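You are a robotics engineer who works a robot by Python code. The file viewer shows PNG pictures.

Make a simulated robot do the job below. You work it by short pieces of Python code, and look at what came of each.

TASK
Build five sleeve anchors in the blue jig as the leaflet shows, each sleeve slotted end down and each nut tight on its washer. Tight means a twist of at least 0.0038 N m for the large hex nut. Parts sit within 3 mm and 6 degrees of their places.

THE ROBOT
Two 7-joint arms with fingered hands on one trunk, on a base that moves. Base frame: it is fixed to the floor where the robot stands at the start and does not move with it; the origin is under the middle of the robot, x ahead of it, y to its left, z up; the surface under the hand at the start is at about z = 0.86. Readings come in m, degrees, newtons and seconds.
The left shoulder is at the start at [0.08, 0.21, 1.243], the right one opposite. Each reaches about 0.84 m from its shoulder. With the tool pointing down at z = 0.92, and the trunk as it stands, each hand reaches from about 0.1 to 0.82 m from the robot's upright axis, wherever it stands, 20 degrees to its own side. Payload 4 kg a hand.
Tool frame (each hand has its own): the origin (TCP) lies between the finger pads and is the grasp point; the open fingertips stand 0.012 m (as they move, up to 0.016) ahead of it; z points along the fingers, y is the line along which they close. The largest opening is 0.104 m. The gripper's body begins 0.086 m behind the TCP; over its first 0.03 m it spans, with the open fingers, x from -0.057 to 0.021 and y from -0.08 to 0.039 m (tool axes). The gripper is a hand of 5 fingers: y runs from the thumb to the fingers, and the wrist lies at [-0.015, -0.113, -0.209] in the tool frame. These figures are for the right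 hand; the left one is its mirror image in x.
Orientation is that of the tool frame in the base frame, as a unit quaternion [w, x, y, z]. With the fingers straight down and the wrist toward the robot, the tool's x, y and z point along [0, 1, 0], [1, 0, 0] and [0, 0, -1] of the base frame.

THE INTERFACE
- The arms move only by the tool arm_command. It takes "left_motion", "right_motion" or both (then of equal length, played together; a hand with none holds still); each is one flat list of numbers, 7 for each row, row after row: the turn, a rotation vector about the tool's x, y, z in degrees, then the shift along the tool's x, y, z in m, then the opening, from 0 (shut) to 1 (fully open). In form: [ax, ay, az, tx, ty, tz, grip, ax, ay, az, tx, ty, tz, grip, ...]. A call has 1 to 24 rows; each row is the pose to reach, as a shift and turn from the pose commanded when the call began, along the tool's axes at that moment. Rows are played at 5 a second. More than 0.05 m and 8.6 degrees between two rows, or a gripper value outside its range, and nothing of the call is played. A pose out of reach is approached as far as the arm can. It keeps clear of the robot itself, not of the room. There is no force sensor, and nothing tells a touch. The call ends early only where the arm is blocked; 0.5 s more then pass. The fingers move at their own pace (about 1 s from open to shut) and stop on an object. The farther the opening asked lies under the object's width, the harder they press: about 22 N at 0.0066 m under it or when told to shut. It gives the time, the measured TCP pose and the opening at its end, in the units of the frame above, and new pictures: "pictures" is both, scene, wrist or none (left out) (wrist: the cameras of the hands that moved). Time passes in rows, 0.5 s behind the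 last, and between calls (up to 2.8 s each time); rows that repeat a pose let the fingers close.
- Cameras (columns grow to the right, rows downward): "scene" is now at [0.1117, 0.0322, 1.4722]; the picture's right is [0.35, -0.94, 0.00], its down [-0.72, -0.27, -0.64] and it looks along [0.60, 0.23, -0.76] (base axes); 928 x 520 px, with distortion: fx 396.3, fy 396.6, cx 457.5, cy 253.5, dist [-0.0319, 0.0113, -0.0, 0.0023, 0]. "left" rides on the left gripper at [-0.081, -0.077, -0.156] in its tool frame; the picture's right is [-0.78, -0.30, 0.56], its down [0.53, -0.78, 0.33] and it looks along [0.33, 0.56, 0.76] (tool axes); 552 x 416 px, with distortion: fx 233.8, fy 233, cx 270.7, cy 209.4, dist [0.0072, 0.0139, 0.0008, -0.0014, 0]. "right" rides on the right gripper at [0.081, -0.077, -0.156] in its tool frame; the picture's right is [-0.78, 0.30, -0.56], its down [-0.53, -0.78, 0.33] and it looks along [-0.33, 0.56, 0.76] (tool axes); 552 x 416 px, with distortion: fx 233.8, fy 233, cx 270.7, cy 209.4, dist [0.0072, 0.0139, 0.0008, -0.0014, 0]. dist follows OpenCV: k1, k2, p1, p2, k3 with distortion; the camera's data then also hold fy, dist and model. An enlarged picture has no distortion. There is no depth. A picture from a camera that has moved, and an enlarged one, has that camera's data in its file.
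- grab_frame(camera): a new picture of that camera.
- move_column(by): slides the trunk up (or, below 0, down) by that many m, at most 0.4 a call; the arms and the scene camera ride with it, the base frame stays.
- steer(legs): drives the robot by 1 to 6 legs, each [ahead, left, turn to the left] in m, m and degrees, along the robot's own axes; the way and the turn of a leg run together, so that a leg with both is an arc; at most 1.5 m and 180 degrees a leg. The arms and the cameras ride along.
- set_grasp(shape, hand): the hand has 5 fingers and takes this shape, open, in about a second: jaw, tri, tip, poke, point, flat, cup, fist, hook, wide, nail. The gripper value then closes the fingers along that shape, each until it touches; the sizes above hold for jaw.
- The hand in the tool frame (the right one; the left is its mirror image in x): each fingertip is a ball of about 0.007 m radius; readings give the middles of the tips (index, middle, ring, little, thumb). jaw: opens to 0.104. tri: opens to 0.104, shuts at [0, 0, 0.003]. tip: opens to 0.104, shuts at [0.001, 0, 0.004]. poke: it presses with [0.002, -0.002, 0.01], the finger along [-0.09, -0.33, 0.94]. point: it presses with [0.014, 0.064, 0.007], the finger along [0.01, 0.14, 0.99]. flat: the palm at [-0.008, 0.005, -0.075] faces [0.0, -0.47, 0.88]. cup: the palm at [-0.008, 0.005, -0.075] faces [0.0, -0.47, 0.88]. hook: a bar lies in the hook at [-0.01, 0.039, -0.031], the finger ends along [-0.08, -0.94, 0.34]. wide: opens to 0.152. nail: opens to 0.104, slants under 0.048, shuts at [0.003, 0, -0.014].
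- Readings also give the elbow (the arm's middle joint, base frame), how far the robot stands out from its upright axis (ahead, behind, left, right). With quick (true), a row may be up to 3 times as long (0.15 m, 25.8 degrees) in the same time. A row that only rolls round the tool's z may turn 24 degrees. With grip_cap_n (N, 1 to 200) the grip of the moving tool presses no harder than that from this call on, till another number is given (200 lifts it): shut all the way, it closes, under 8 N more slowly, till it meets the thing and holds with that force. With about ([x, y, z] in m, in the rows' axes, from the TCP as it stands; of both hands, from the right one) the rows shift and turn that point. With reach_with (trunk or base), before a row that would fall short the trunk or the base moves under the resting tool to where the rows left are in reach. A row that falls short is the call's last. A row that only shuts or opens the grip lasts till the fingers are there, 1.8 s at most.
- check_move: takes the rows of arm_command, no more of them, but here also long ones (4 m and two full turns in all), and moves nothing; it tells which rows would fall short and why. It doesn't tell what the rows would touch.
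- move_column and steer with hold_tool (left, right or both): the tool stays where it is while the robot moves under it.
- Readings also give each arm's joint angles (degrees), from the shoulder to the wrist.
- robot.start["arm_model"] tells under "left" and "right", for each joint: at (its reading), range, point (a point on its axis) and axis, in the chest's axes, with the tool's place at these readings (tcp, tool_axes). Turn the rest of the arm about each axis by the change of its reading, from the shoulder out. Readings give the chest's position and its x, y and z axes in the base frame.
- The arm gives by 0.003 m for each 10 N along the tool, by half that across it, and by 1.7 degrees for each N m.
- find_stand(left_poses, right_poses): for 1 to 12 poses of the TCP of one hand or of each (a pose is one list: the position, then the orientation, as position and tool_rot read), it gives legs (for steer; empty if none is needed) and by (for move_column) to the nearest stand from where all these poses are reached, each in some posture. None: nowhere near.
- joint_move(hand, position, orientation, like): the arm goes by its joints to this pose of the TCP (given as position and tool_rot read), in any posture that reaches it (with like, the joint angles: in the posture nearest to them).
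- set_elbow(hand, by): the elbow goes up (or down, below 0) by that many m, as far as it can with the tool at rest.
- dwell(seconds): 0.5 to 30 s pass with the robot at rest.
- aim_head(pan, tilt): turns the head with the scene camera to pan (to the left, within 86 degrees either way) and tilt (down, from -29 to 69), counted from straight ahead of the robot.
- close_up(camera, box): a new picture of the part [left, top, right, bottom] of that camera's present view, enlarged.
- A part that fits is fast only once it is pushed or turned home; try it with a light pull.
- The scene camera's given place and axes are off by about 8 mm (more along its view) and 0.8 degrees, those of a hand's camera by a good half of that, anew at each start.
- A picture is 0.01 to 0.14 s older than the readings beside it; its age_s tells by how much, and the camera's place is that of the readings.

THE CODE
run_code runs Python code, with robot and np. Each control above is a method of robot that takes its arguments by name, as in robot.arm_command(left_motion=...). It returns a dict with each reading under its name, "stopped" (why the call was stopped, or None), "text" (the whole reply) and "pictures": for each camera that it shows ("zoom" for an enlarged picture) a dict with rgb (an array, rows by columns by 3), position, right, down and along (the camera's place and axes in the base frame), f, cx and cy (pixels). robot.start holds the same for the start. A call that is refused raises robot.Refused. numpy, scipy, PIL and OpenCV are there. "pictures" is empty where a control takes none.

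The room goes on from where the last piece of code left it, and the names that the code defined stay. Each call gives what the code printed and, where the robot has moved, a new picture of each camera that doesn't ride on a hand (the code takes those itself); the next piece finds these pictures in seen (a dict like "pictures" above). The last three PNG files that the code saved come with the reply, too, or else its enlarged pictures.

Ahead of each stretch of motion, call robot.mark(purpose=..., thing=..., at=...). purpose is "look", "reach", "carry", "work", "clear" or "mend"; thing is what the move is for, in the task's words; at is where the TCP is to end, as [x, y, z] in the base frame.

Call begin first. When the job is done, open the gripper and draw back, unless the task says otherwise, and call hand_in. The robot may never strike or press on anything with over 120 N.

Request:
begin()

```text
The code runs in /workdir/runs/start0.
time_s: 0.0
left_position: [0.3208, 0.4841, 1.1422]
left_tool_rot: [0.0, 0.707, 0.707, -0.001]
left_grip_width: 0.1037
left_shape: jaw
left_fingertips: [[-0.0057, 0.0582, 0.0027], [0.0116, 0.0588, 0.0044], [0.0287, 0.0601, 0.0004], [0.0437, 0.0572, -0.019], [-0.0002, -0.0589, 0.0013]]
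left_joint angles: [-81.8, -66.5, 141.6, 105.6, 79.8, -106.6, -8.3]
left_elbow: [0.0279, 0.4724, 1.1111]
right_position: [0.572, 0.0171, 1.1444]
right_tool_rot: [0.0, 0.707, 0.707, -0.001]
right_grip_width: 0.1037
right_shape: jaw
right_fingertips: [[0.0059, 0.0573, 0.003], [-0.0107, 0.0591, 0.0037], [-0.028, 0.0594, -0.0004], [-0.0429, 0.0575, -0.0191], [-0.0009, -0.0587, 0.0012]]
right_joint angles: [-32.9, 66.3, 5.8, 76.8, -23.5, -107.4, 14.7]
right_elbow: [0.3037, -0.0639, 1.1063]
trunk travel left (down, up): [-0.618, 0.222]
robot x, y, heading: [0.0003, -0.0003, -0.0]
stands out: [0.648, 0.27, 0.546, 0.297]
chest position: [0.0014, 0.0025, 1.2418]
chest axes: [[1.0, 0.0, -0.0021], [0.0, 1.0, -0.0018], [0.0021, 0.0018, 1.0]]
head pan, tilt: [20.5, 49.7]
at 0 s; pictures: scene
```

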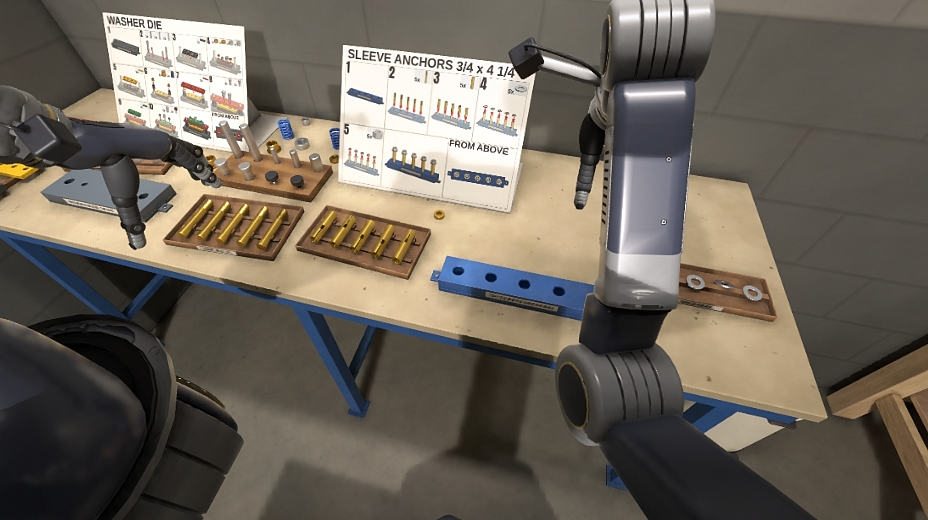

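```python
from PIL import Image
import json
print(robot.start.keys())
print(json.dumps(robot.start['arm_model']))
def save(p,name):
    Image.fromarray(p['rgb']).save(name)
r=robot.close_up(camera='scene',box=[330,35,540,220]); save(r['pictures']['zoom'],'a.png')
print(r['text'])
r=robot.close_up(camera='scene',box=[150,180,440,290]); save(r['pictures']['zoom'],'b.png')
r=robot.close_up(camera='scene',box=[420,190,790,340]); save(r['pictures']['zoom'],'c.png')
```

```text
dict_keys(['stopped', 'text', 'time_s', 'left_position', 'left_tool_rot', 'left_grip_width', 'left_shape', 'left_fingertips', 'left_joint angles', 'left_elbow', 'right_position', 'right_tool_rot', 'right_grip_width', 'right_shape', 'right_fingertips', 'right_joint angles', 'right_elbow', 'trunk travel left (down, up)', 'robot x, y, heading', 'stands out', 'chest position', 'chest axes', 'head pan, tilt', 'pictures', 'arm_model'])
{"left": {"at": [-81.82, -66.47, 141.59, 105.63, 79.8, -106.63, -8.3], "range": [[-107.0, 107.0], [-66.0, 124.0], [-147.0, 147.0], [2.0, 147.0], [-164.0, 164.0], [-115.0, 115.0], [-172.0, 172.0]], "point": [[0.0773, 0.2076, 0.0706], [0.0774, 0.2077, 0.0006], [0.0658, 0.2895, -0.0352], [0.0272, 0.4723, -0.1331], [0.0825, 0.4658, -0.0525], [0.2014, 0.4938, 0.1109], [0.2437, 0.4939, 0.0551]], "axis": [[-0.0021, -0.0018, 1.0], [-0.9898, -0.1423, -0.0023], [0.1296, -0.9082, 0.3979], [0.8121, -0.133, -0.5682], [-0.5829, -0.1373, -0.8009], [0.1157, -0.9896, 0.0855], [-0.6038, -0.0017, 0.7972]], "slides": [false, false, false, false, false, false, false], "tcp": [0.3154, 0.4792, -0.0981], "tool_axes": [[-0.0007, 1.0, 0.0017], [1.0, 0.0007, 0.0025], [0.0025, 0.0017, -1.0]]}, "right": {"at": [-32.95, 66.34, 5.83, 76.79, -23.46, -107.44, 14.72], "range": [[-107.0, 107.0], [-66.0, 124.0],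 [-147.0, 147.0], [2.0, 147.0], [-164.0, 164.0], [-115.0, 115.0], [-172.0, 172.0]], "point": [[0.0773, -0.2124, 0.0699], [0.0774, -0.2123, -0.0001], [0.1467, -0.1674, -0.036], [0.3005, -0.0652, -0.138], [0.3405, -0.0512, -0.0496], [0.4535, -0.0021, 0.113], [0.4958, -0.002, 0.0573]], "axis": [[0.0021, 0.0018, -1.0], [0.5439, -0.8392, -0.0004], [0.7695, 0.4989, -0.3988], [0.5071, -0.8568, -0.0935], [0.5539, 0.2408, 0.797], [0.2022, -0.9675, 0.1518], [0.6044, 0.0014, -0.7967]], "slides": [false, false, false, false, false, false, false], "tcp": [0.5676, 0.0133, -0.0958], "tool_axes": [[0.0002, 1.0, 0.0018], [1.0, -0.0002, 0.0033], [0.0033, 0.0018, -1.0]]}}
2.76 times; it has an f, cx and cy of its own
at 0 s; pictures: a.png, b.png, c.png
```

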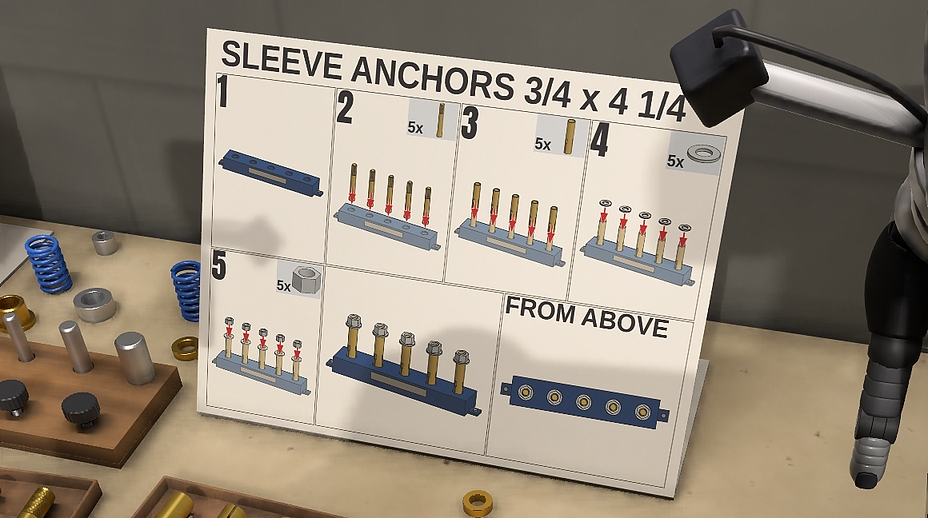

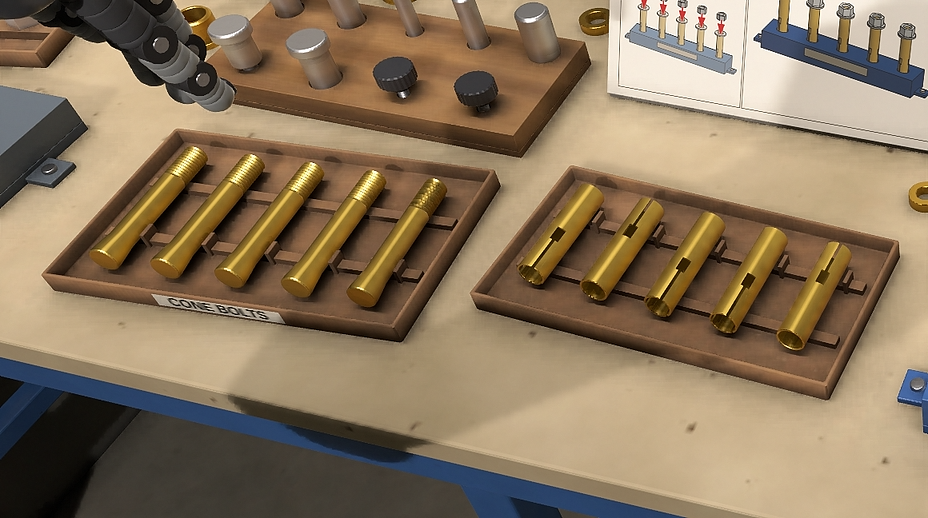

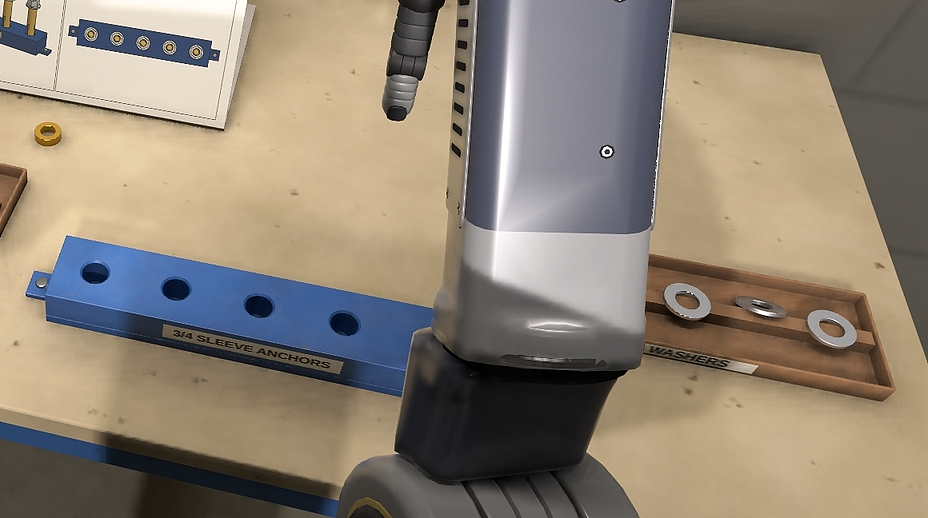

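```python
r=robot.close_up(camera='scene',box=[380,60,480,135]); save(r['pictures']['zoom'],'a.png')
r=robot.grab_frame(camera='right'); save(r['pictures']['right'],'b.png'); pR0=r['pictures']['right']
r=robot.grab_frame(camera='left'); save(r['pictures']['left'],'c.png'); pL0=r['pictures']['left']
print({k:v for k,v in pR0.items() if k!='rgb'})
pS0=robot.grab_frame(camera='scene')['pictures']['scene']
print({k:v for k,v in pS0.items() if k!='rgb'})
```

```text
{'position': array([0.4949, 0.0985, 1.2998]), 'right': array([ 0.2944, -0.7754,  0.5586]), 'down': array([-0.7774, -0.5343, -0.3319]), 'along': array([ 0.5558, -0.3365, -0.7602]), 'f': 233.8, 'cx': 270.7, 'cy': 209.4, 'fy': 233.0, 'dist': array([ 0.0072,  0.0139,  0.0008, -0.0014,  0.    ]), 'model': 'radial', 'age_s': 0.045}
{'position': array([0.1117, 0.0322, 1.4722]), 'right': array([ 0.3509, -0.9364,  0.001 ]), 'down': array([-0.7155, -0.2688, -0.6448]), 'along': array([ 0.604 ,  0.2255, -0.7644]), 'f': 396.3, 'cx': 457.5, 'cy': 253.5, 'fy': 396.6, 'dist': array([-0.0319,  0.0113, -0.    ,  0.0023,  0.    ]), 'model': 'radial', 'age_s': 0.035}
at 0 s; pictures: a.png, b.png, c.png
```

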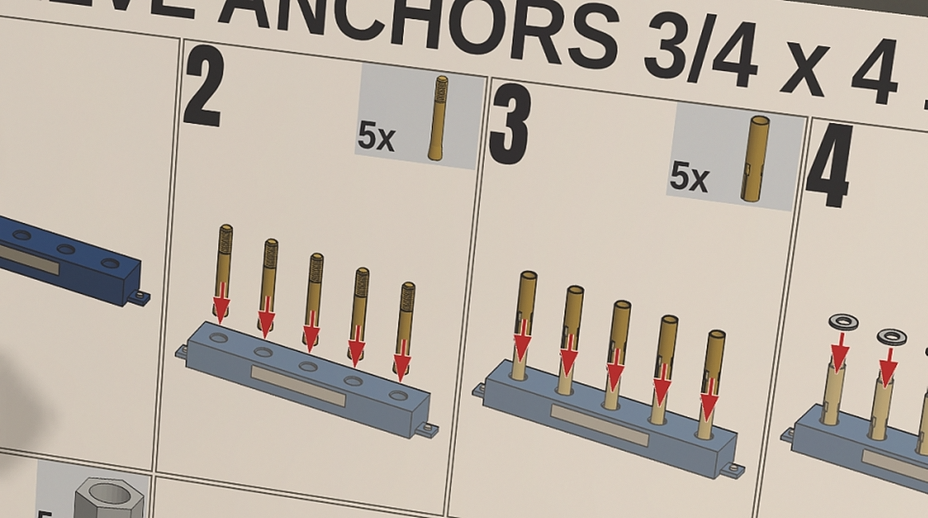

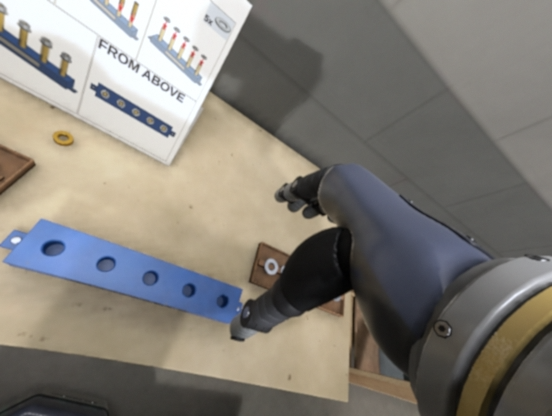

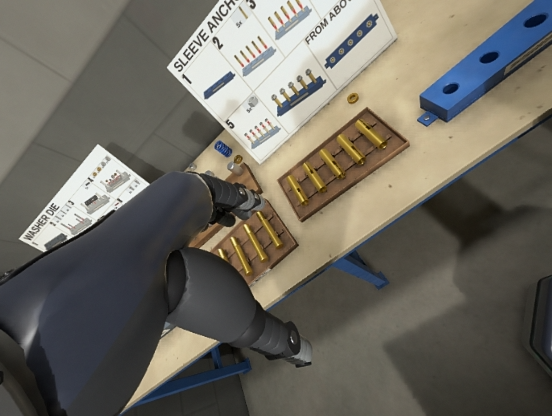

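```python
r=robot.close_up(camera='scene',box=[0,80,240,240]); save(r['pictures']['zoom'],'a.png')
r=robot.close_up(camera='scene',box=[190,90,370,210]); save(r['pictures']['zoom'],'b.png')
r=robot.close_up(camera='right',box=[200,200,380,340]); save(r['pictures']['zoom'],'c.png')
```

```text
at 0 s; pictures: a.png, b.png, c.png
```

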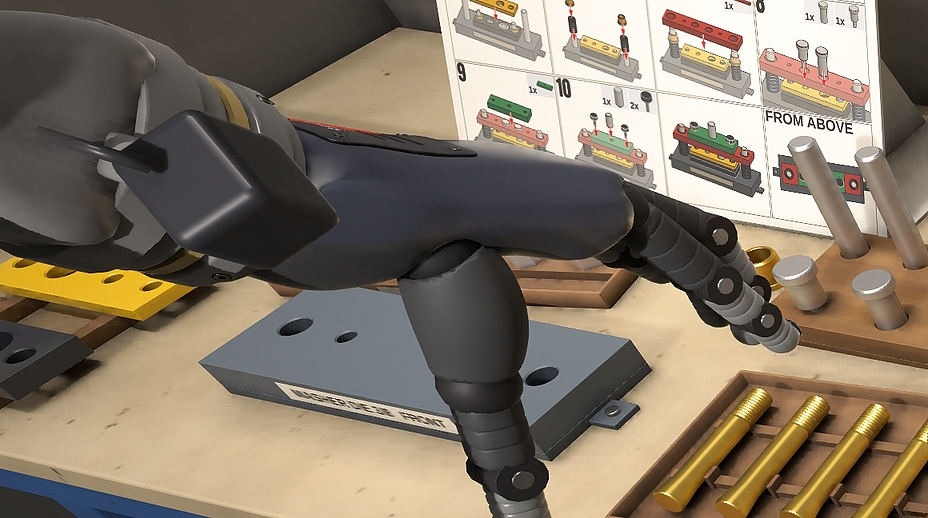

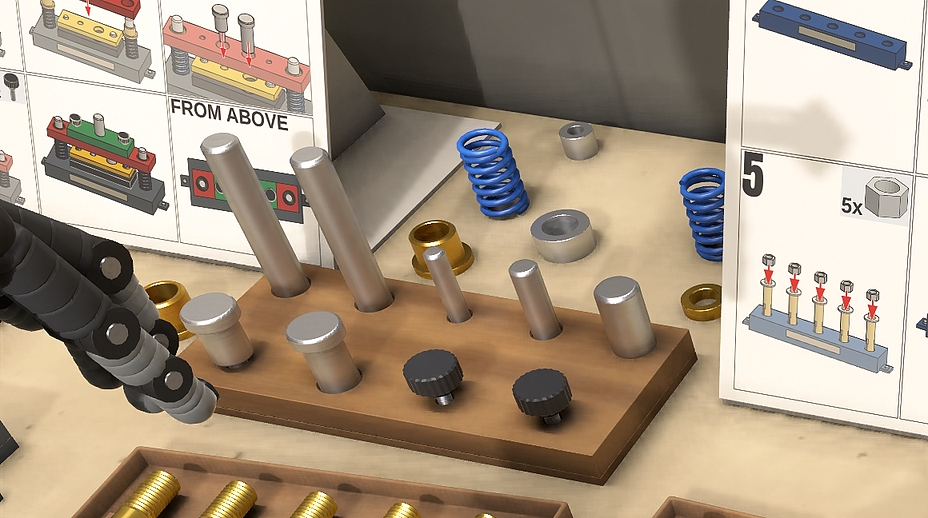

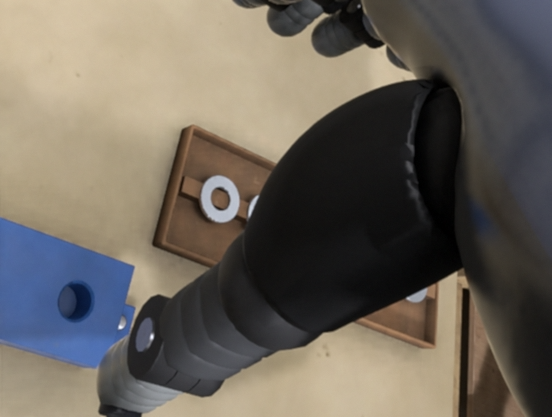

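```python
import cv2
from scipy.spatial.transform import Rotation as Rot
np.set_printoptions(precision=4,suppress=True,linewidth=150)
def Kof(p): return np.array([[p['f'],0,p['cx']],[0,p.get('fy',p['f']),p['cy']],[0,0,1.]])
def Dof(p): return np.array(p.get('dist',np.zeros(5)),float)
def Rof(p):
    R=np.array([p['right'],p['down'],p['along']]).T
    u,s,vt=np.linalg.svd(R); return u@vt
def ray(p,uv):
    x=cv2.undistortPoints(np.array(uv,float).reshape(-1,1,2),Kof(p),Dof(p)).reshape(2)
    d=Rof(p)@np.array([x[0],x[1],1]); return np.array(p['position']),d/np.linalg.norm(d)
def onz(p,uv,z):
    o,d=ray(p,uv); return o+d*(z-o[2])/d[2]
def proj(p,X):
    X=np.array(X,float).reshape(-1,3)
    c=(X-np.array(p['position']))@Rof(p)
    uv,_=cv2.projectPoints(c,np.zeros(3),np.zeros(3),Kof(p),Dof(p)); return uv.reshape(-1,2).squeeze()
def tri(obs):
    A=np.zeros((3,3));b=np.zeros(3);rs=[ray(p,uv) for p,uv in obs]
    for o,d in rs:
        M=np.eye(3)-np.outer(d,d);A+=M;b+=M@o
    X=np.linalg.solve(A,b)
    return X,[np.linalg.norm(np.cross(X-o,d)) for o,d in rs]
for n,uv,z in [('h1',(458,271),.90),('h2',(491,277),.90),('h3',(524,284),.90),('h4',(558,291),.90),
  ('table fr',(827,419),.86),('table br',(748,184),.86),('table front',(300,311),.86),('table front',(50,243),.86),
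  ('w3',(695,282),.875),('w4',(725,285),.875),('w5',(753,293),.875),('bolt1',(195,217),.88),('bolt5',(275,228),.88),('sl1',(325,226),.88),('sl5',(404,246),.88),
  ('leaf L',(339,183),.86),('leaf R',(511,212),.86),('ring',(439,214),.865)]:
    print(n,onz(pS0,uv,z))
for uvs,uvr in [((458,271),(53,248)),((491,277),(106,264)),((524,284),(150,278)),((558,291),(189,290)),((439,214),(63,137)),((511,212),(169,165)),((827,419),(348,401))]:
    print(tri([(pS0,uvs),(pR0,uvr)]))
print(onz(pR0,(223,300),.9),onz(pR0,(271,266),.875))
```

```text
h1 [0.5252 0.1856 0.9   ]
h2 [0.5333 0.1252 0.9   ]
h3 [0.5391 0.0658 0.9   ]
h4 [0.5453 0.0062 0.9   ]
table fr [ 0.4849 -0.4249  0.86  ]
table br [ 1.0456 -0.3636  0.86  ]
table front [0.3675 0.4324 0.86  ]
table front [0.3179 1.0344 0.86  ]
w3 [ 0.6745 -0.232   0.875 ]
w4 [ 0.6869 -0.285   0.875 ]
w5 [ 0.6855 -0.3328  0.875 ]
bolt1 [0.4768 0.773  0.88  ]
bolt5 [0.5108 0.5879 0.88  ]
sl1 [0.5526 0.4923 0.88  ]
sl5 [0.5605 0.3134 0.88  ]
leaf L [0.7021 0.5556 0.86  ]
leaf R [0.7499 0.144  0.86  ]
ring [0.6832 0.289  0.865 ]
(array([0.5473, 0.1924, 0.8693]), [np.float64(0.0013438109349136452), np.float64(0.0013438109349135766)])
(array([0.5542, 0.1281, 0.8719]), [np.float64(0.0017183231103711587), np.float64(0.0017183231103712125)])
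(array([0.5607, 0.0652, 0.872 ]), [np.float64(0.0023397348002990506), np.float64(0.0023397348002990254)])
(array([0.5679, 0.0017, 0.8725]), [np.float64(0.0035443215474152724), np.float64(0.0035443215474153292)])
(array([0.7139, 0.3031, 0.8325]), [np.float64(0.00037675018914321755), np.float64(0.000376750189143223)])
(array([0.7856, 0.1499, 0.8258]), [np.float64(0.0003964078126628448), np.float64(0.00039640781266271196)])
(array([ 0.5036, -0.4479,  0.8395]), [np.float64(0.007143247213677236), np.float64(0.007143247213677128)])
[ 0.5726 -0.0555  0.9   ] [ 0.6808 -0.1378  0.875 ]
at 0 s; pictures: none, as the robot has not moved
```

```python
def ortho(p,z,x0,x1,y0,y1,res):
    xs=np.arange(x1,x0,-res); ys=np.arange(y1,y0,-res)
    X,Y=np.meshgrid(xs,ys,indexing='ij')
    P=np.stack([X,Y,np.full_like(X,z)],-1).reshape(-1,3)
    c=(P-np.array(p['position']))@Rof(p)
    xn=c[:,0]/c[:,2];yn=c[:,1]/c[:,2];k1,k2,p1,p2,k3=Dof(p);r2=xn*xn+yn*yn
    f=1+k1*r2+k2*r2*r2
    xd=xn*f+2*p1*xn*yn+p2*(r2+2*xn*xn); yd=yn*f+p1*(r2+2*yn*yn)+2*p2*xn*yn
    K=Kof(p);u=K[0,0]*xd+K[0,2];v=K[1,1]*yd+K[1,2]
    u[c[:,2]<0.01]=-1
    return cv2.remap(p['rgb'],u.reshape(X.shape).astype(np.float32),v.reshape(X.shape).astype(np.float32),cv2.INTER_CUBIC)
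ims=[ortho(p,0.83,0.3,1.15,-0.55,1.5,0.002) for p in (pS0,pR0,pL0)]
Image.fromarray(np.vstack(ims)).save('a.png')
```

```text
at 0 s; pictures: a.png
```

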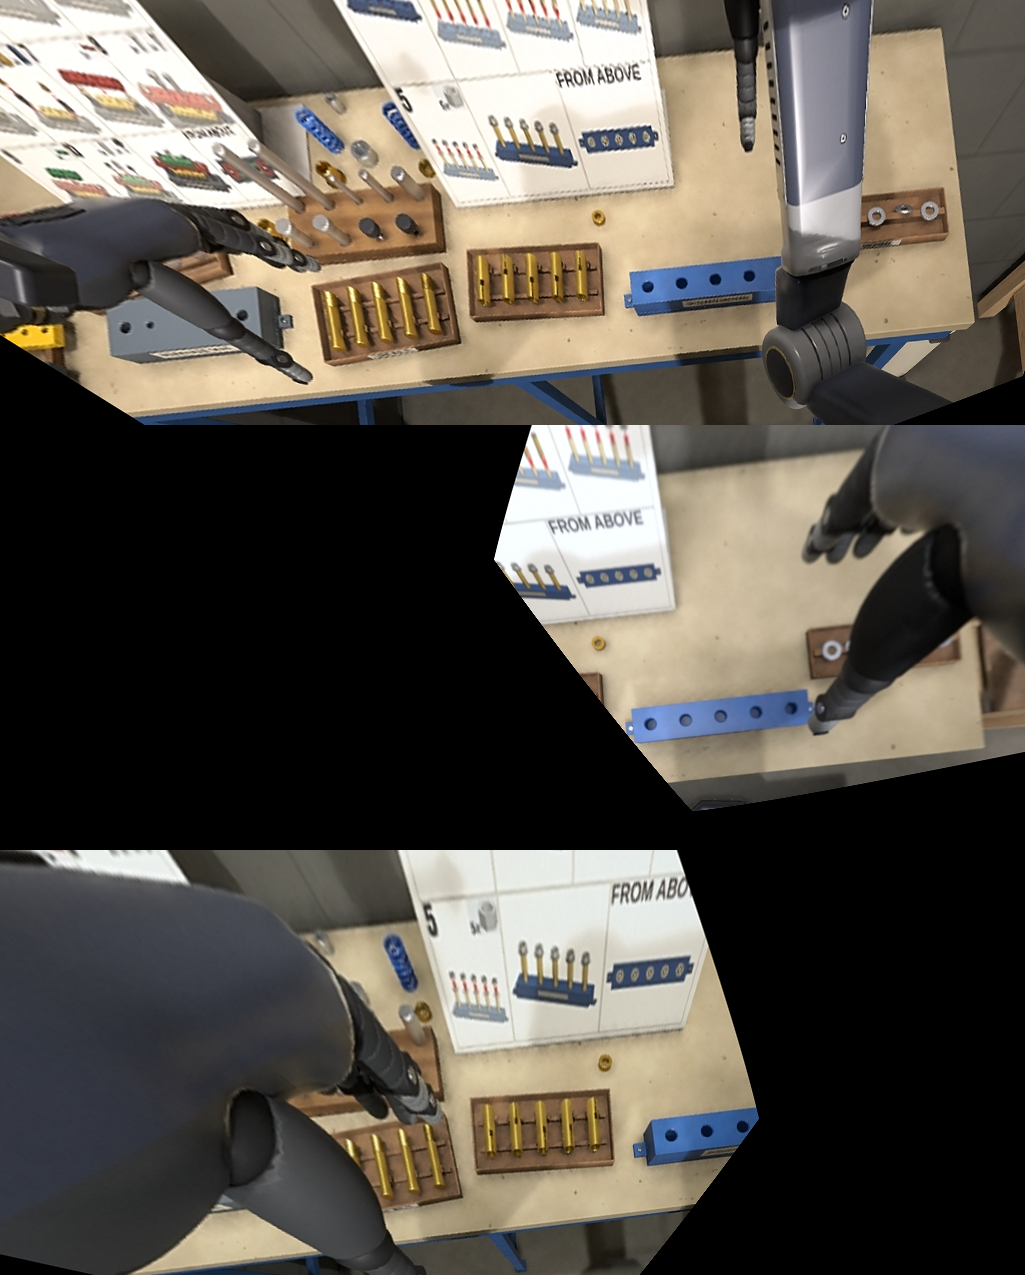

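```python
r=robot.close_up(camera='scene',box=[60,140,190,200]); save(r['pictures']['zoom'],'a.png')
r=robot.close_up(camera='left',box=[100,200,300,380]); save(r['pictures']['zoom'],'b.png')
r=robot.close_up(camera='scene',box=[380,130,520,200]); save(r['pictures']['zoom'],'c.png')
```

```text
at 0 s; pictures: a.png, b.png, c.png
```

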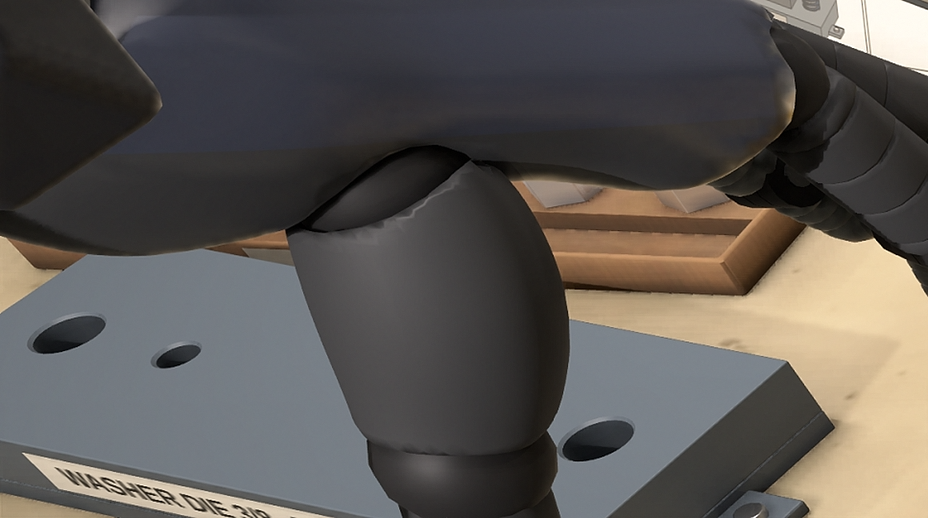

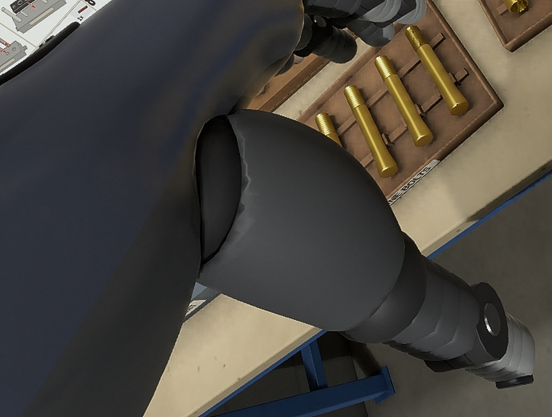

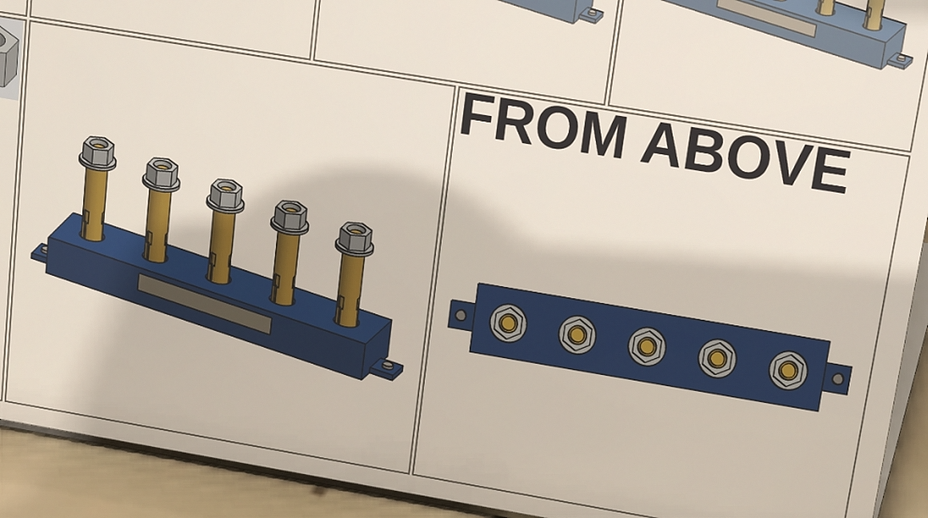

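```python
import time, os, pickle
print(os.getcwd(), os.cpu_count())
from scipy.optimize import least_squares
AM=robot.start['arm_model']
def q2R(q): return Rot.from_quat([q[1],q[2],q[3],q[0]]).as_matrix()
def R2q(R):
    x,y,z,w=Rot.from_matrix(R).as_quat(); return [float(w),float(x),float(y),float(z)]
def rv(v): return Rot.from_rotvec(np.array(v,float),degrees=True).as_matrix()
def Rz(a): return rv([0,0,a])
def _rod(a,t):
    K=np.array([[0,-a[2],a[1]],[a[2],0,-a[0]],[-a[1],a[0],0]]); return np.eye(3)+np.sin(t)*K+(1-np.cos(t))*K@K
AX={h:[np.array(a)/np.linalg.norm(a) for a in AM[h]['axis']] for h in AM}
def fk(h,q):
    m=AM[h];R=np.eye(3);t=np.zeros(3);pts=[];axs=[]
    for i in range(7):
        p=np.array(m['point'][i]);a=AX[h][i]
        pts.append(R@p+t);axs.append(R@a)
        Ri=_rod(a,np.radians(q[i]-m['at'][i]))
        t=t+R@(p-Ri@p);R=R@Ri
    return R@np.array(m['tcp'])+t,R@np.array(m['tool_axes']).T,np.array(pts),np.array(axs)
st=robot.start
for h in('left','right'):
    p,R,pts,axs=fk(h,st[h+'_joint angles'])
    C=np.array(st['chest axes']).T
    print(C@p+st['chest position'],st[h+'_position'],(C@R-q2R(st[h+'_tool_rot'])).round(3).tolist())
    print('J6,J7 pts in tool',(pts[4:]-p)@R,axs[6]@R)
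r=robot.close_up(camera='scene',box=[150,180,305,267]);z=r['pictures']['zoom'];save(z,'a.png')
print({k:v for k,v in z.items() if k!='rgb'},z['rgb'].shape,r['text'])
r=robot.close_up(camera='scene',box=[285,198,440,285]);z=r['pictures']['zoom'];save(z,'b.png')
r=robot.close_up(camera='right',box=[0,200,130,298]);z=r['pictures']['zoom'];save(z,'c.png')
print({k:v for k,v in z.items() if k!='rgb'},z['rgb'].shape,r['text'])
```

```text
/workdir/runs/start0 2
[0.3166 0.4818 1.1424] [0.3208, 0.4841, 1.1422] [[-0.001, 0.0, 0.002], [0.0, 0.001, 0.001], [0.001, 0.002, -0.0]]
J6,J7 pts in tool [[-0.0132 -0.2329 -0.0463]
 [ 0.015  -0.1135 -0.2093]
 [ 0.015  -0.0713 -0.1534]] [ 0.0001 -0.6018 -0.7987]
[0.5691 0.0151 1.1446] [0.572, 0.0171, 1.1444] [[0.001, 0.0, 0.003], [0.0, -0.001, 0.0], [0.0, 0.003, -0.0]]
J6,J7 pts in tool [[-0.0644 -0.2271 -0.0471]
 [-0.015  -0.1134 -0.2092]
 [-0.015  -0.0713 -0.1534]] [0.0001 0.6018 0.7987]
{'position': array([0.1117, 0.0322, 1.4722]), 'right': array([ 0.3509, -0.9364,  0.001 ]), 'down': array([-0.7155, -0.2688, -0.6448]), 'along': array([ 0.604 ,  0.2255, -0.7644]), 'f': 2288.0, 'cx': 1814.6, 'cy': 435.6, 'age_s': 0.035} (518, 928, 3) 5.77 times; it has an f, cx and cy of its own
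{'position': array([0.4949, 0.0985, 1.2998]), 'right': array([ 0.2944, -0.7754,  0.5586]), 'down': array([-0.7774, -0.5343, -0.3319]), 'along': array([ 0.5558, -0.3365, -0.7602]), 'f': 1001.3, 'cx': 1134.1, 'cy': 40.2, 'age_s': 0.045} (417, 552, 3) 4.28 times; it has an f, cx and cy of its own
at 0 s; pictures: a.png, b.png, c.png
```

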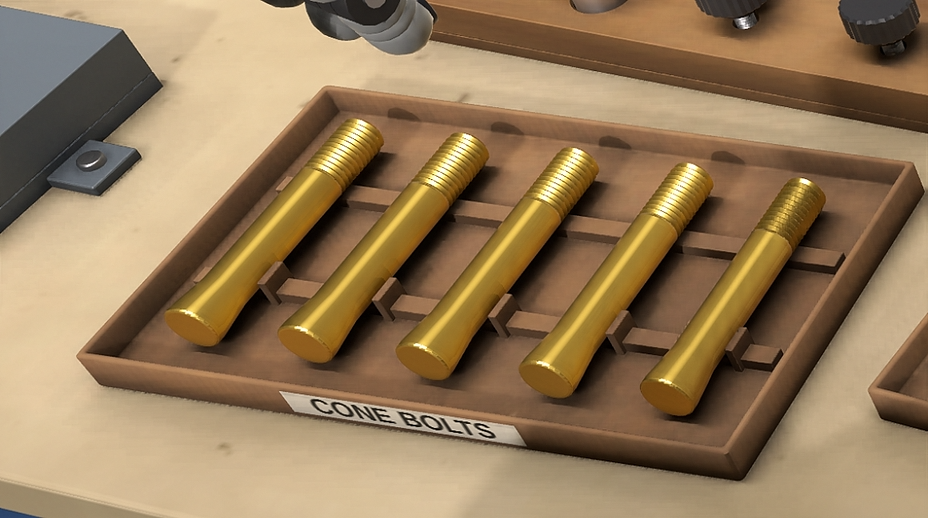

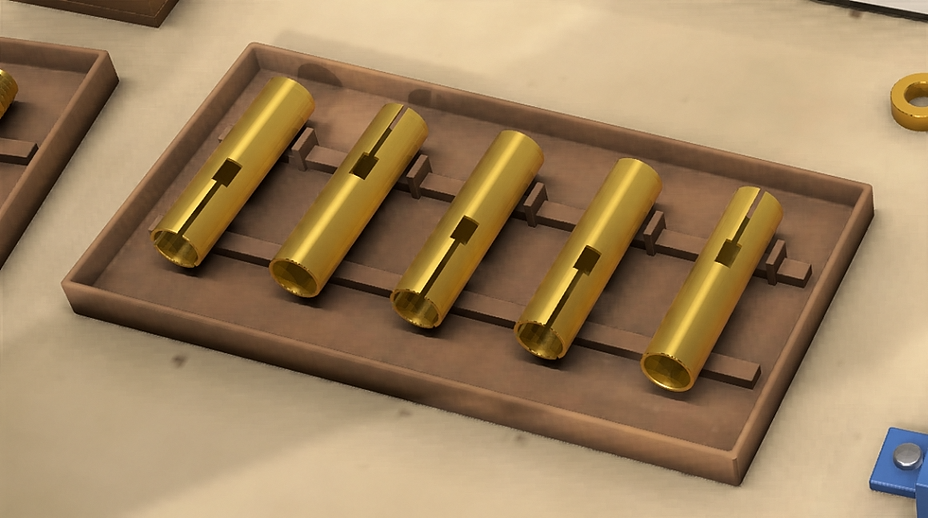

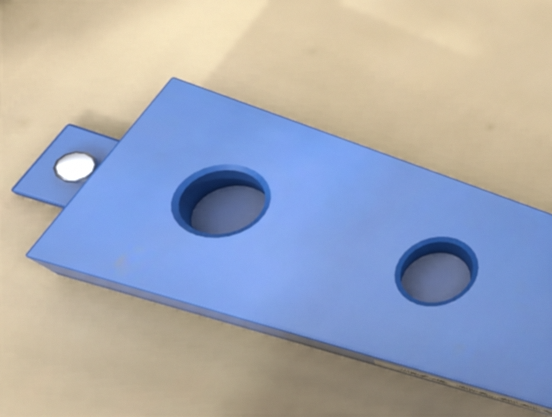

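```python
SZ={'scene':(928,520),'left':(552,416),'right':(552,416)}
VIEWS={}
def mosaic(cam,name,box=None,s=3.0):
    """sharp undistorted picture of box (pixels of the plain picture), s times enlarged"""
    W,H=SZ[cam]; base=robot.grab_frame(camera=cam)['pictures'][cam]
    if box is None: box=[0,0,W,H]
    l,t,r_,b=max(0,box[0]),max(0,box[1]),min(W,box[2]),min(H,box[3])
    tw,th=W/s,H/s
    nx=max(1,int(np.ceil((r_-l-tw)/(tw*0.93)-1e-6))+1); ny=max(1,int(np.ceil((b-t-th)/(th*0.93)-1e-6))+1)
    xs=np.linspace(l,r_-tw,nx) if nx>1 else [np.clip((l+r_-tw)/2,0,W-tw)]
    ys=np.linspace(t,b-th,ny) if ny>1 else [np.clip((t+b-th)/2,0,H-th)]
    tiles=[robot.close_up(camera=cam,box=[int(x),int(y),int(x+tw),int(y+th)])['pictures']['zoom'] for y in ys for x in xs]
    if len(tiles)==1:
        z=tiles[0]; v=dict(z); 
    else:
        f=base['f']*s
        x0=min(-z['cx']/z['f'] for z in tiles);x1=max((z['rgb'].shape[1]-1-z['cx'])/z['f'] for z in tiles)
        y0=min(-z['cy']/z['f'] for z in tiles);y1=max((z['rgb'].shape[0]-1-z['cy'])/z['f'] for z in tiles)
        cx,cy=-x0*f,-y0*f;w,h=int((x1-x0)*f)+1,int((y1-y0)*f)+1
        acc=np.zeros((h,w,3),np.float32);ws=np.zeros((h,w),np.float32)
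        for z in tiles:
            k=f/z['f'];M=np.array([[k,0,cx-k*z['cx']],[0,k,cy-k*z['cy']]])
            hh,ww=z['rgb'].shape[:2]
            wt=np.minimum.outer(np.minimum(np.arange(hh)+1,hh-np.arange(hh)),np.minimum(np.arange(ww)+1,ww-np.arange(ww))).astype(np.float32)**2
            wi=cv2.warpAffine(wt,M,(w,h)); acc+=cv2.warpAffine(z['rgb'],M,(w,h),flags=cv2.INTER_CUBIC,borderMode=cv2.BORDER_REPLICATE)*wi[...,None];ws+=wi
        v={k:tiles[0][k] for k in('position','right','down','along')}
        v.update(rgb=np.clip(acc/np.maximum(ws,1e-6)[...,None],0,255).astype(np.uint8),f=f,cx=cx,cy=cy)
    v['cam']=cam;v['name']=name;VIEWS[name]=v
    return v
t0=time.time()
mosaic('scene','S0',[130,30,850,430],5.0);mosaic('right','R0',[0,0,360,416],4.0);mosaic('left','L0',[160,0,552,300],4.0)
print(time.time()-t0,[(k,v['rgb'].shape) for k,v in VIEWS.items()])
save(VIEWS['R0'],'a.png');save(VIEWS['L0'],'b.png')
```

```text
113.7218747138977 [('S0', (2047, 3682, 3)), ('R0', (1655, 1418, 3)), ('L0', (1195, 1547, 3))]
at 0 s; pictures: a.png, b.png
```

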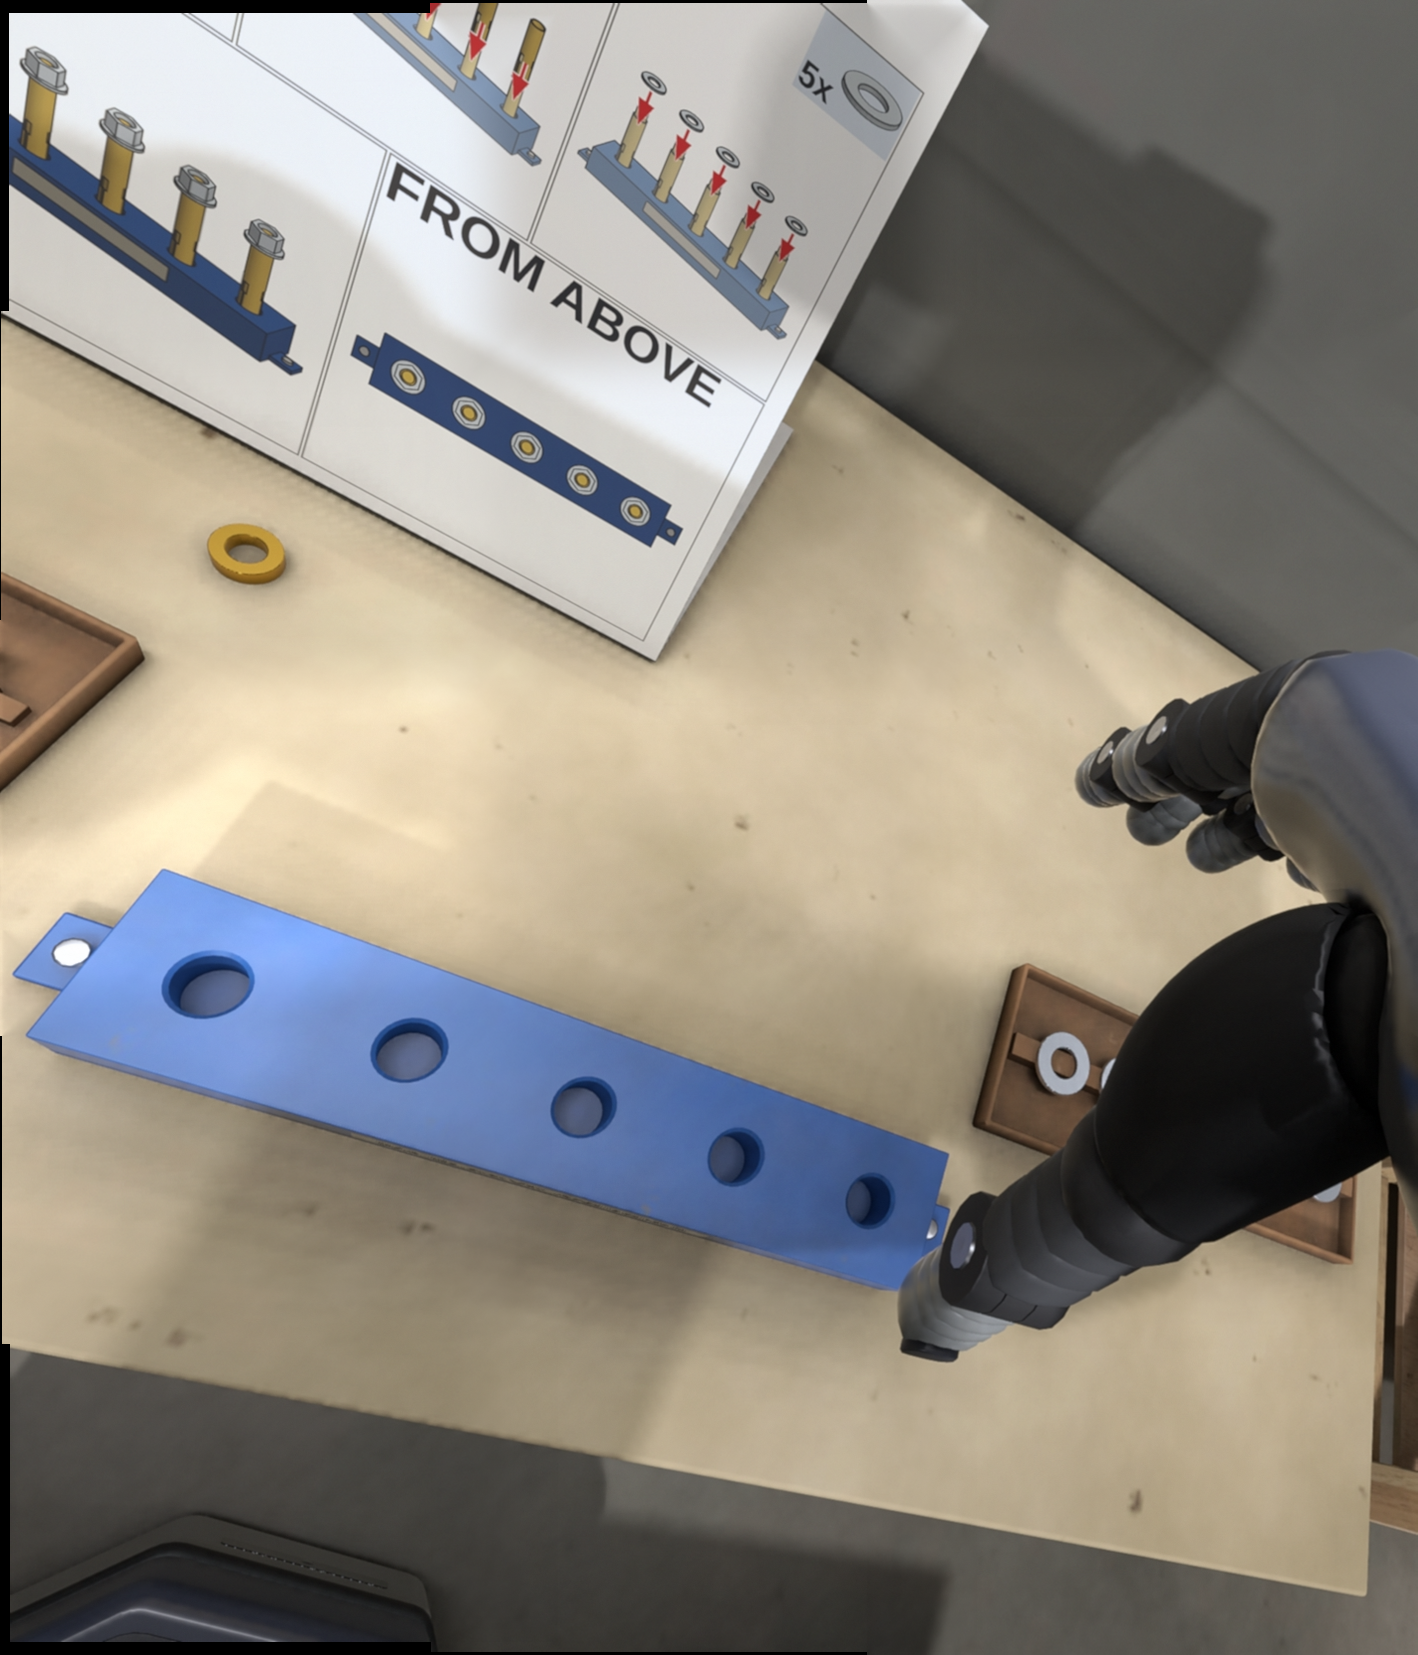

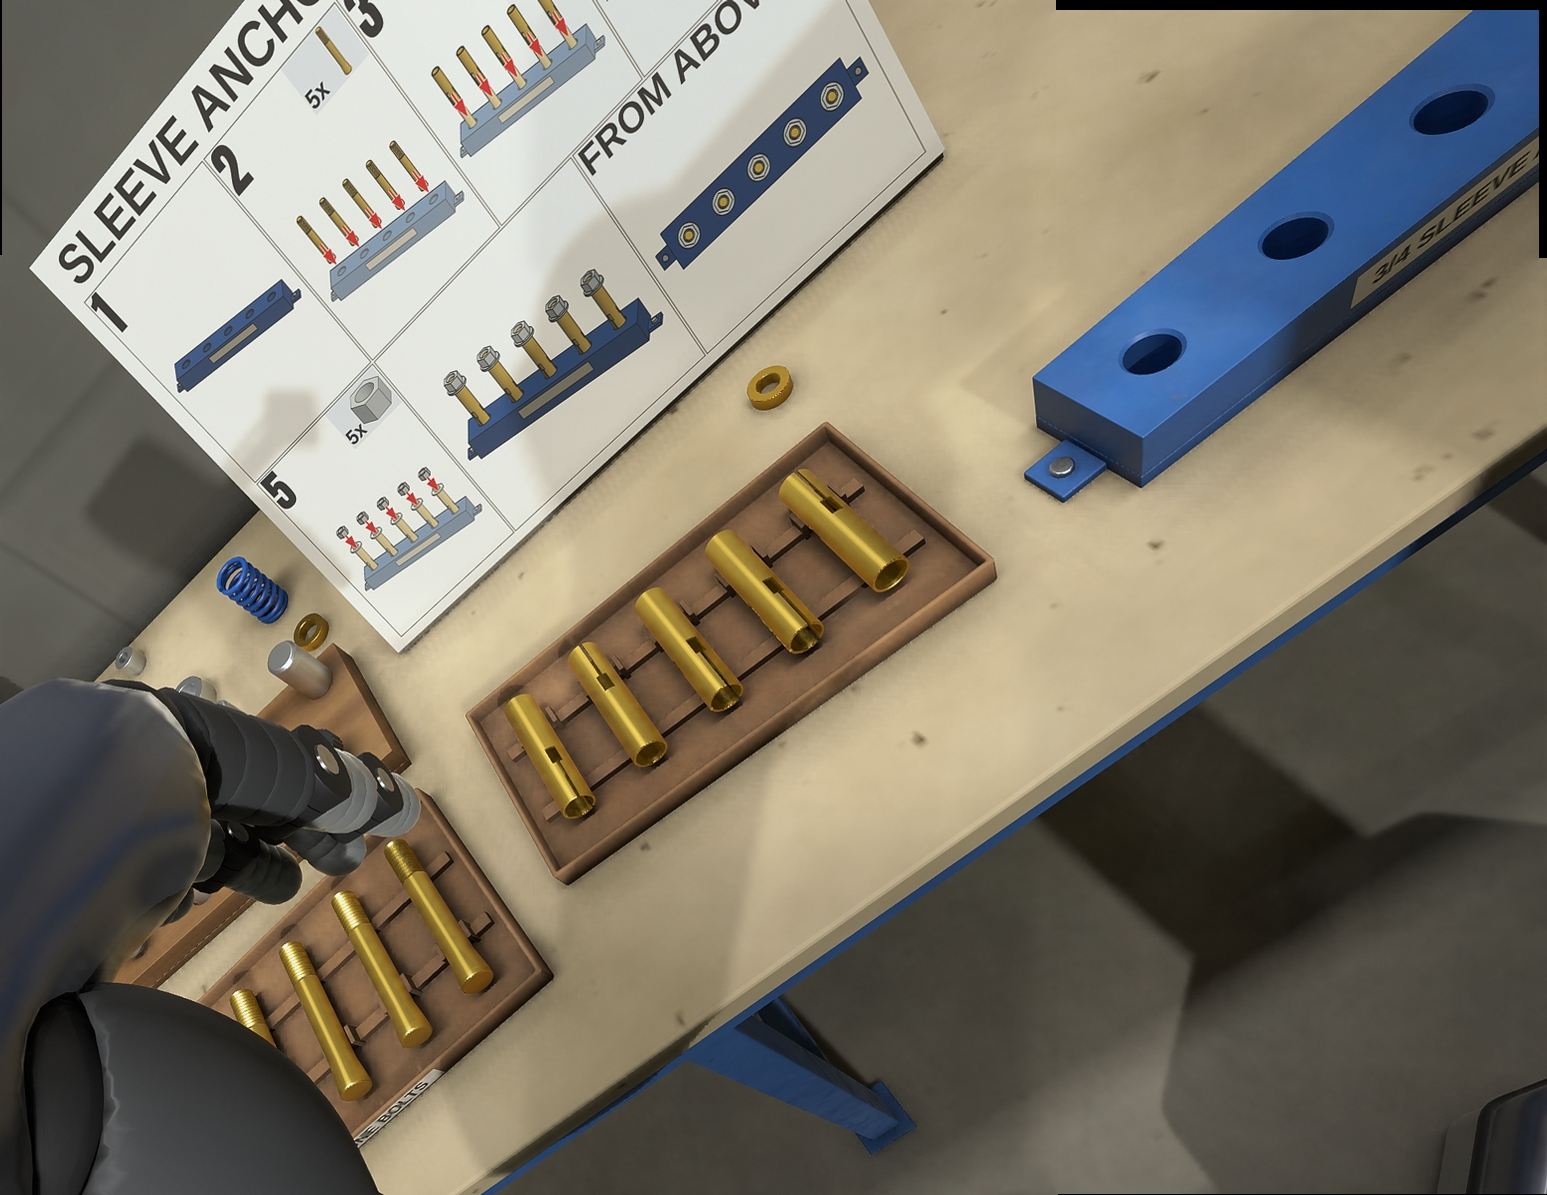

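```python
CAL={c:np.zeros(6) for c in SZ}   # dt (cam frame), dr (rad, cam frame)
def campose(v,cal=None,dv=None):
    c=CAL[v['cam']] if cal is None else cal
    if '_R' not in v: v['_R']=Rof(v)
    R0=v['_R'];t=np.array(v['position'])+R0@c[:3];R=R0@Rot.from_rotvec(c[3:]).as_matrix()
    d=v.get('dv') if dv is None else dv
    if d is not None:
        t=t+d[:3];R=Rot.from_rotvec(d[3:]).as_matrix()@R
    return R,t
def P2(v,X,pose=None):
    R,t=campose(v) if pose is None else pose
    c=(np.asarray(X,float)-t)@R
    return np.stack([v['f']*c[...,0]/c[...,2]+v['cx'],v['f']*c[...,1]/c[...,2]+v['cy']],-1)
def RAY(v,uv):
    R,t=campose(v);d=R@np.array([(uv[0]-v['cx'])/v['f'],(uv[1]-v['cy'])/v['f'],1]);return t,d/np.linalg.norm(d)
def ONZ(v,uv,z):
    o,d=RAY(v,uv);return o+d*(z-o[2])/d[2]
def TRI(obs):
    A=np.zeros((3,3));b=np.zeros(3);rs=[RAY(v,uv) for v,uv in obs]
    for o,d in rs:
        M=np.eye(3)-np.outer(d,d);A+=M;b+=M@o
    X=np.linalg.solve(A,b)
    return X,np.array([np.linalg.norm(np.cross(X-o,d)) for o,d in rs])
def patch(v,O,U,V,n,m,res,gray=False):
    a=(np.arange(n)-(n-1)/2)*res;b=(np.arange(m)-(m-1)/2)*res
    X=O+a[None,:,None]*U+b[:,None,None]*V
    R,t=campose(v)
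    uv=P2(v,X).astype(np.float32); uv[((X-t)@R)[...,2]<0.02]=-10
    im=cv2.remap(v['rgb'],uv[...,0],uv[...,1],cv2.INTER_LINEAR)
    return im
S0,R0,L0=VIEWS['S0'],VIEWS['R0'],VIEWS['L0']
BR=TRI([(R0,(657,658)),(L0,(944,155)),(S0,P2(S0,onz(pS0,(511,212),.83)))]);print(BR)
BL=TRI([(L0,(400,653)),(S0,P2(S0,onz(pS0,(339,183),.83)))]);print(BL)
TL=TRI([(L0,(30,266)),(S0,P2(S0,onz(pS0,(343,45),.83)))]);print(TL)
print(TRI([(L0,(1033,376)),(R0,(162,869))]),TRI([(L0,(1143,437)),(R0,(26,1035))]),TRI([(L0,(1156,545)),(R0,(103,1317))]))
BR,BL,TL=BR[0],BL[0],TL[0]
LU=(BR-BL)/np.linalg.norm(BR-BL);LV=BL-TL;LV-=LU*(LV@LU);LH=np.linalg.norm(LV);LV/=LH;LO=(BR+TL)/2
print(LU,LV,LH,np.linalg.norm(BR-BL))
ims=[patch(v,LO,LU,LV,460,330,0.001) for v in(S0,R0,L0)]
Image.fromarray(np.hstack(ims)).save('a.png')
ims=[patch(v,np.array([0.68,0.15,0.83]),np.array([0,-1.,0]),np.array([-1.,0,0]),1300,560,0.001) for v in(S0,R0)]
Image.fromarray(np.vstack(ims)).save('b.png')
```

```text
(array([0.77  , 0.1461, 0.8456]), array([0.0027, 0.0017, 0.0037]))
(array([0.7413, 0.5889, 0.8242]), array([0.0034, 0.0034]))
(array([0.8769, 0.5935, 1.1151]), array([0.0094, 0.0094]))
(array([0.5712, 0.2214, 0.8818]), array([0.0019, 0.0019])) (array([0.5109, 0.2141, 0.8809]), array([0.0029, 0.0029])) (array([0.4711, 0.1861, 0.8149]), array([0.0373, 0.0373]))
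[ 0.0645 -0.9967  0.0483] [-0.4193 -0.071  -0.9051] 0.3205264483736176 0.44426485982536607
at 0 s; pictures: a.png, b.png
```

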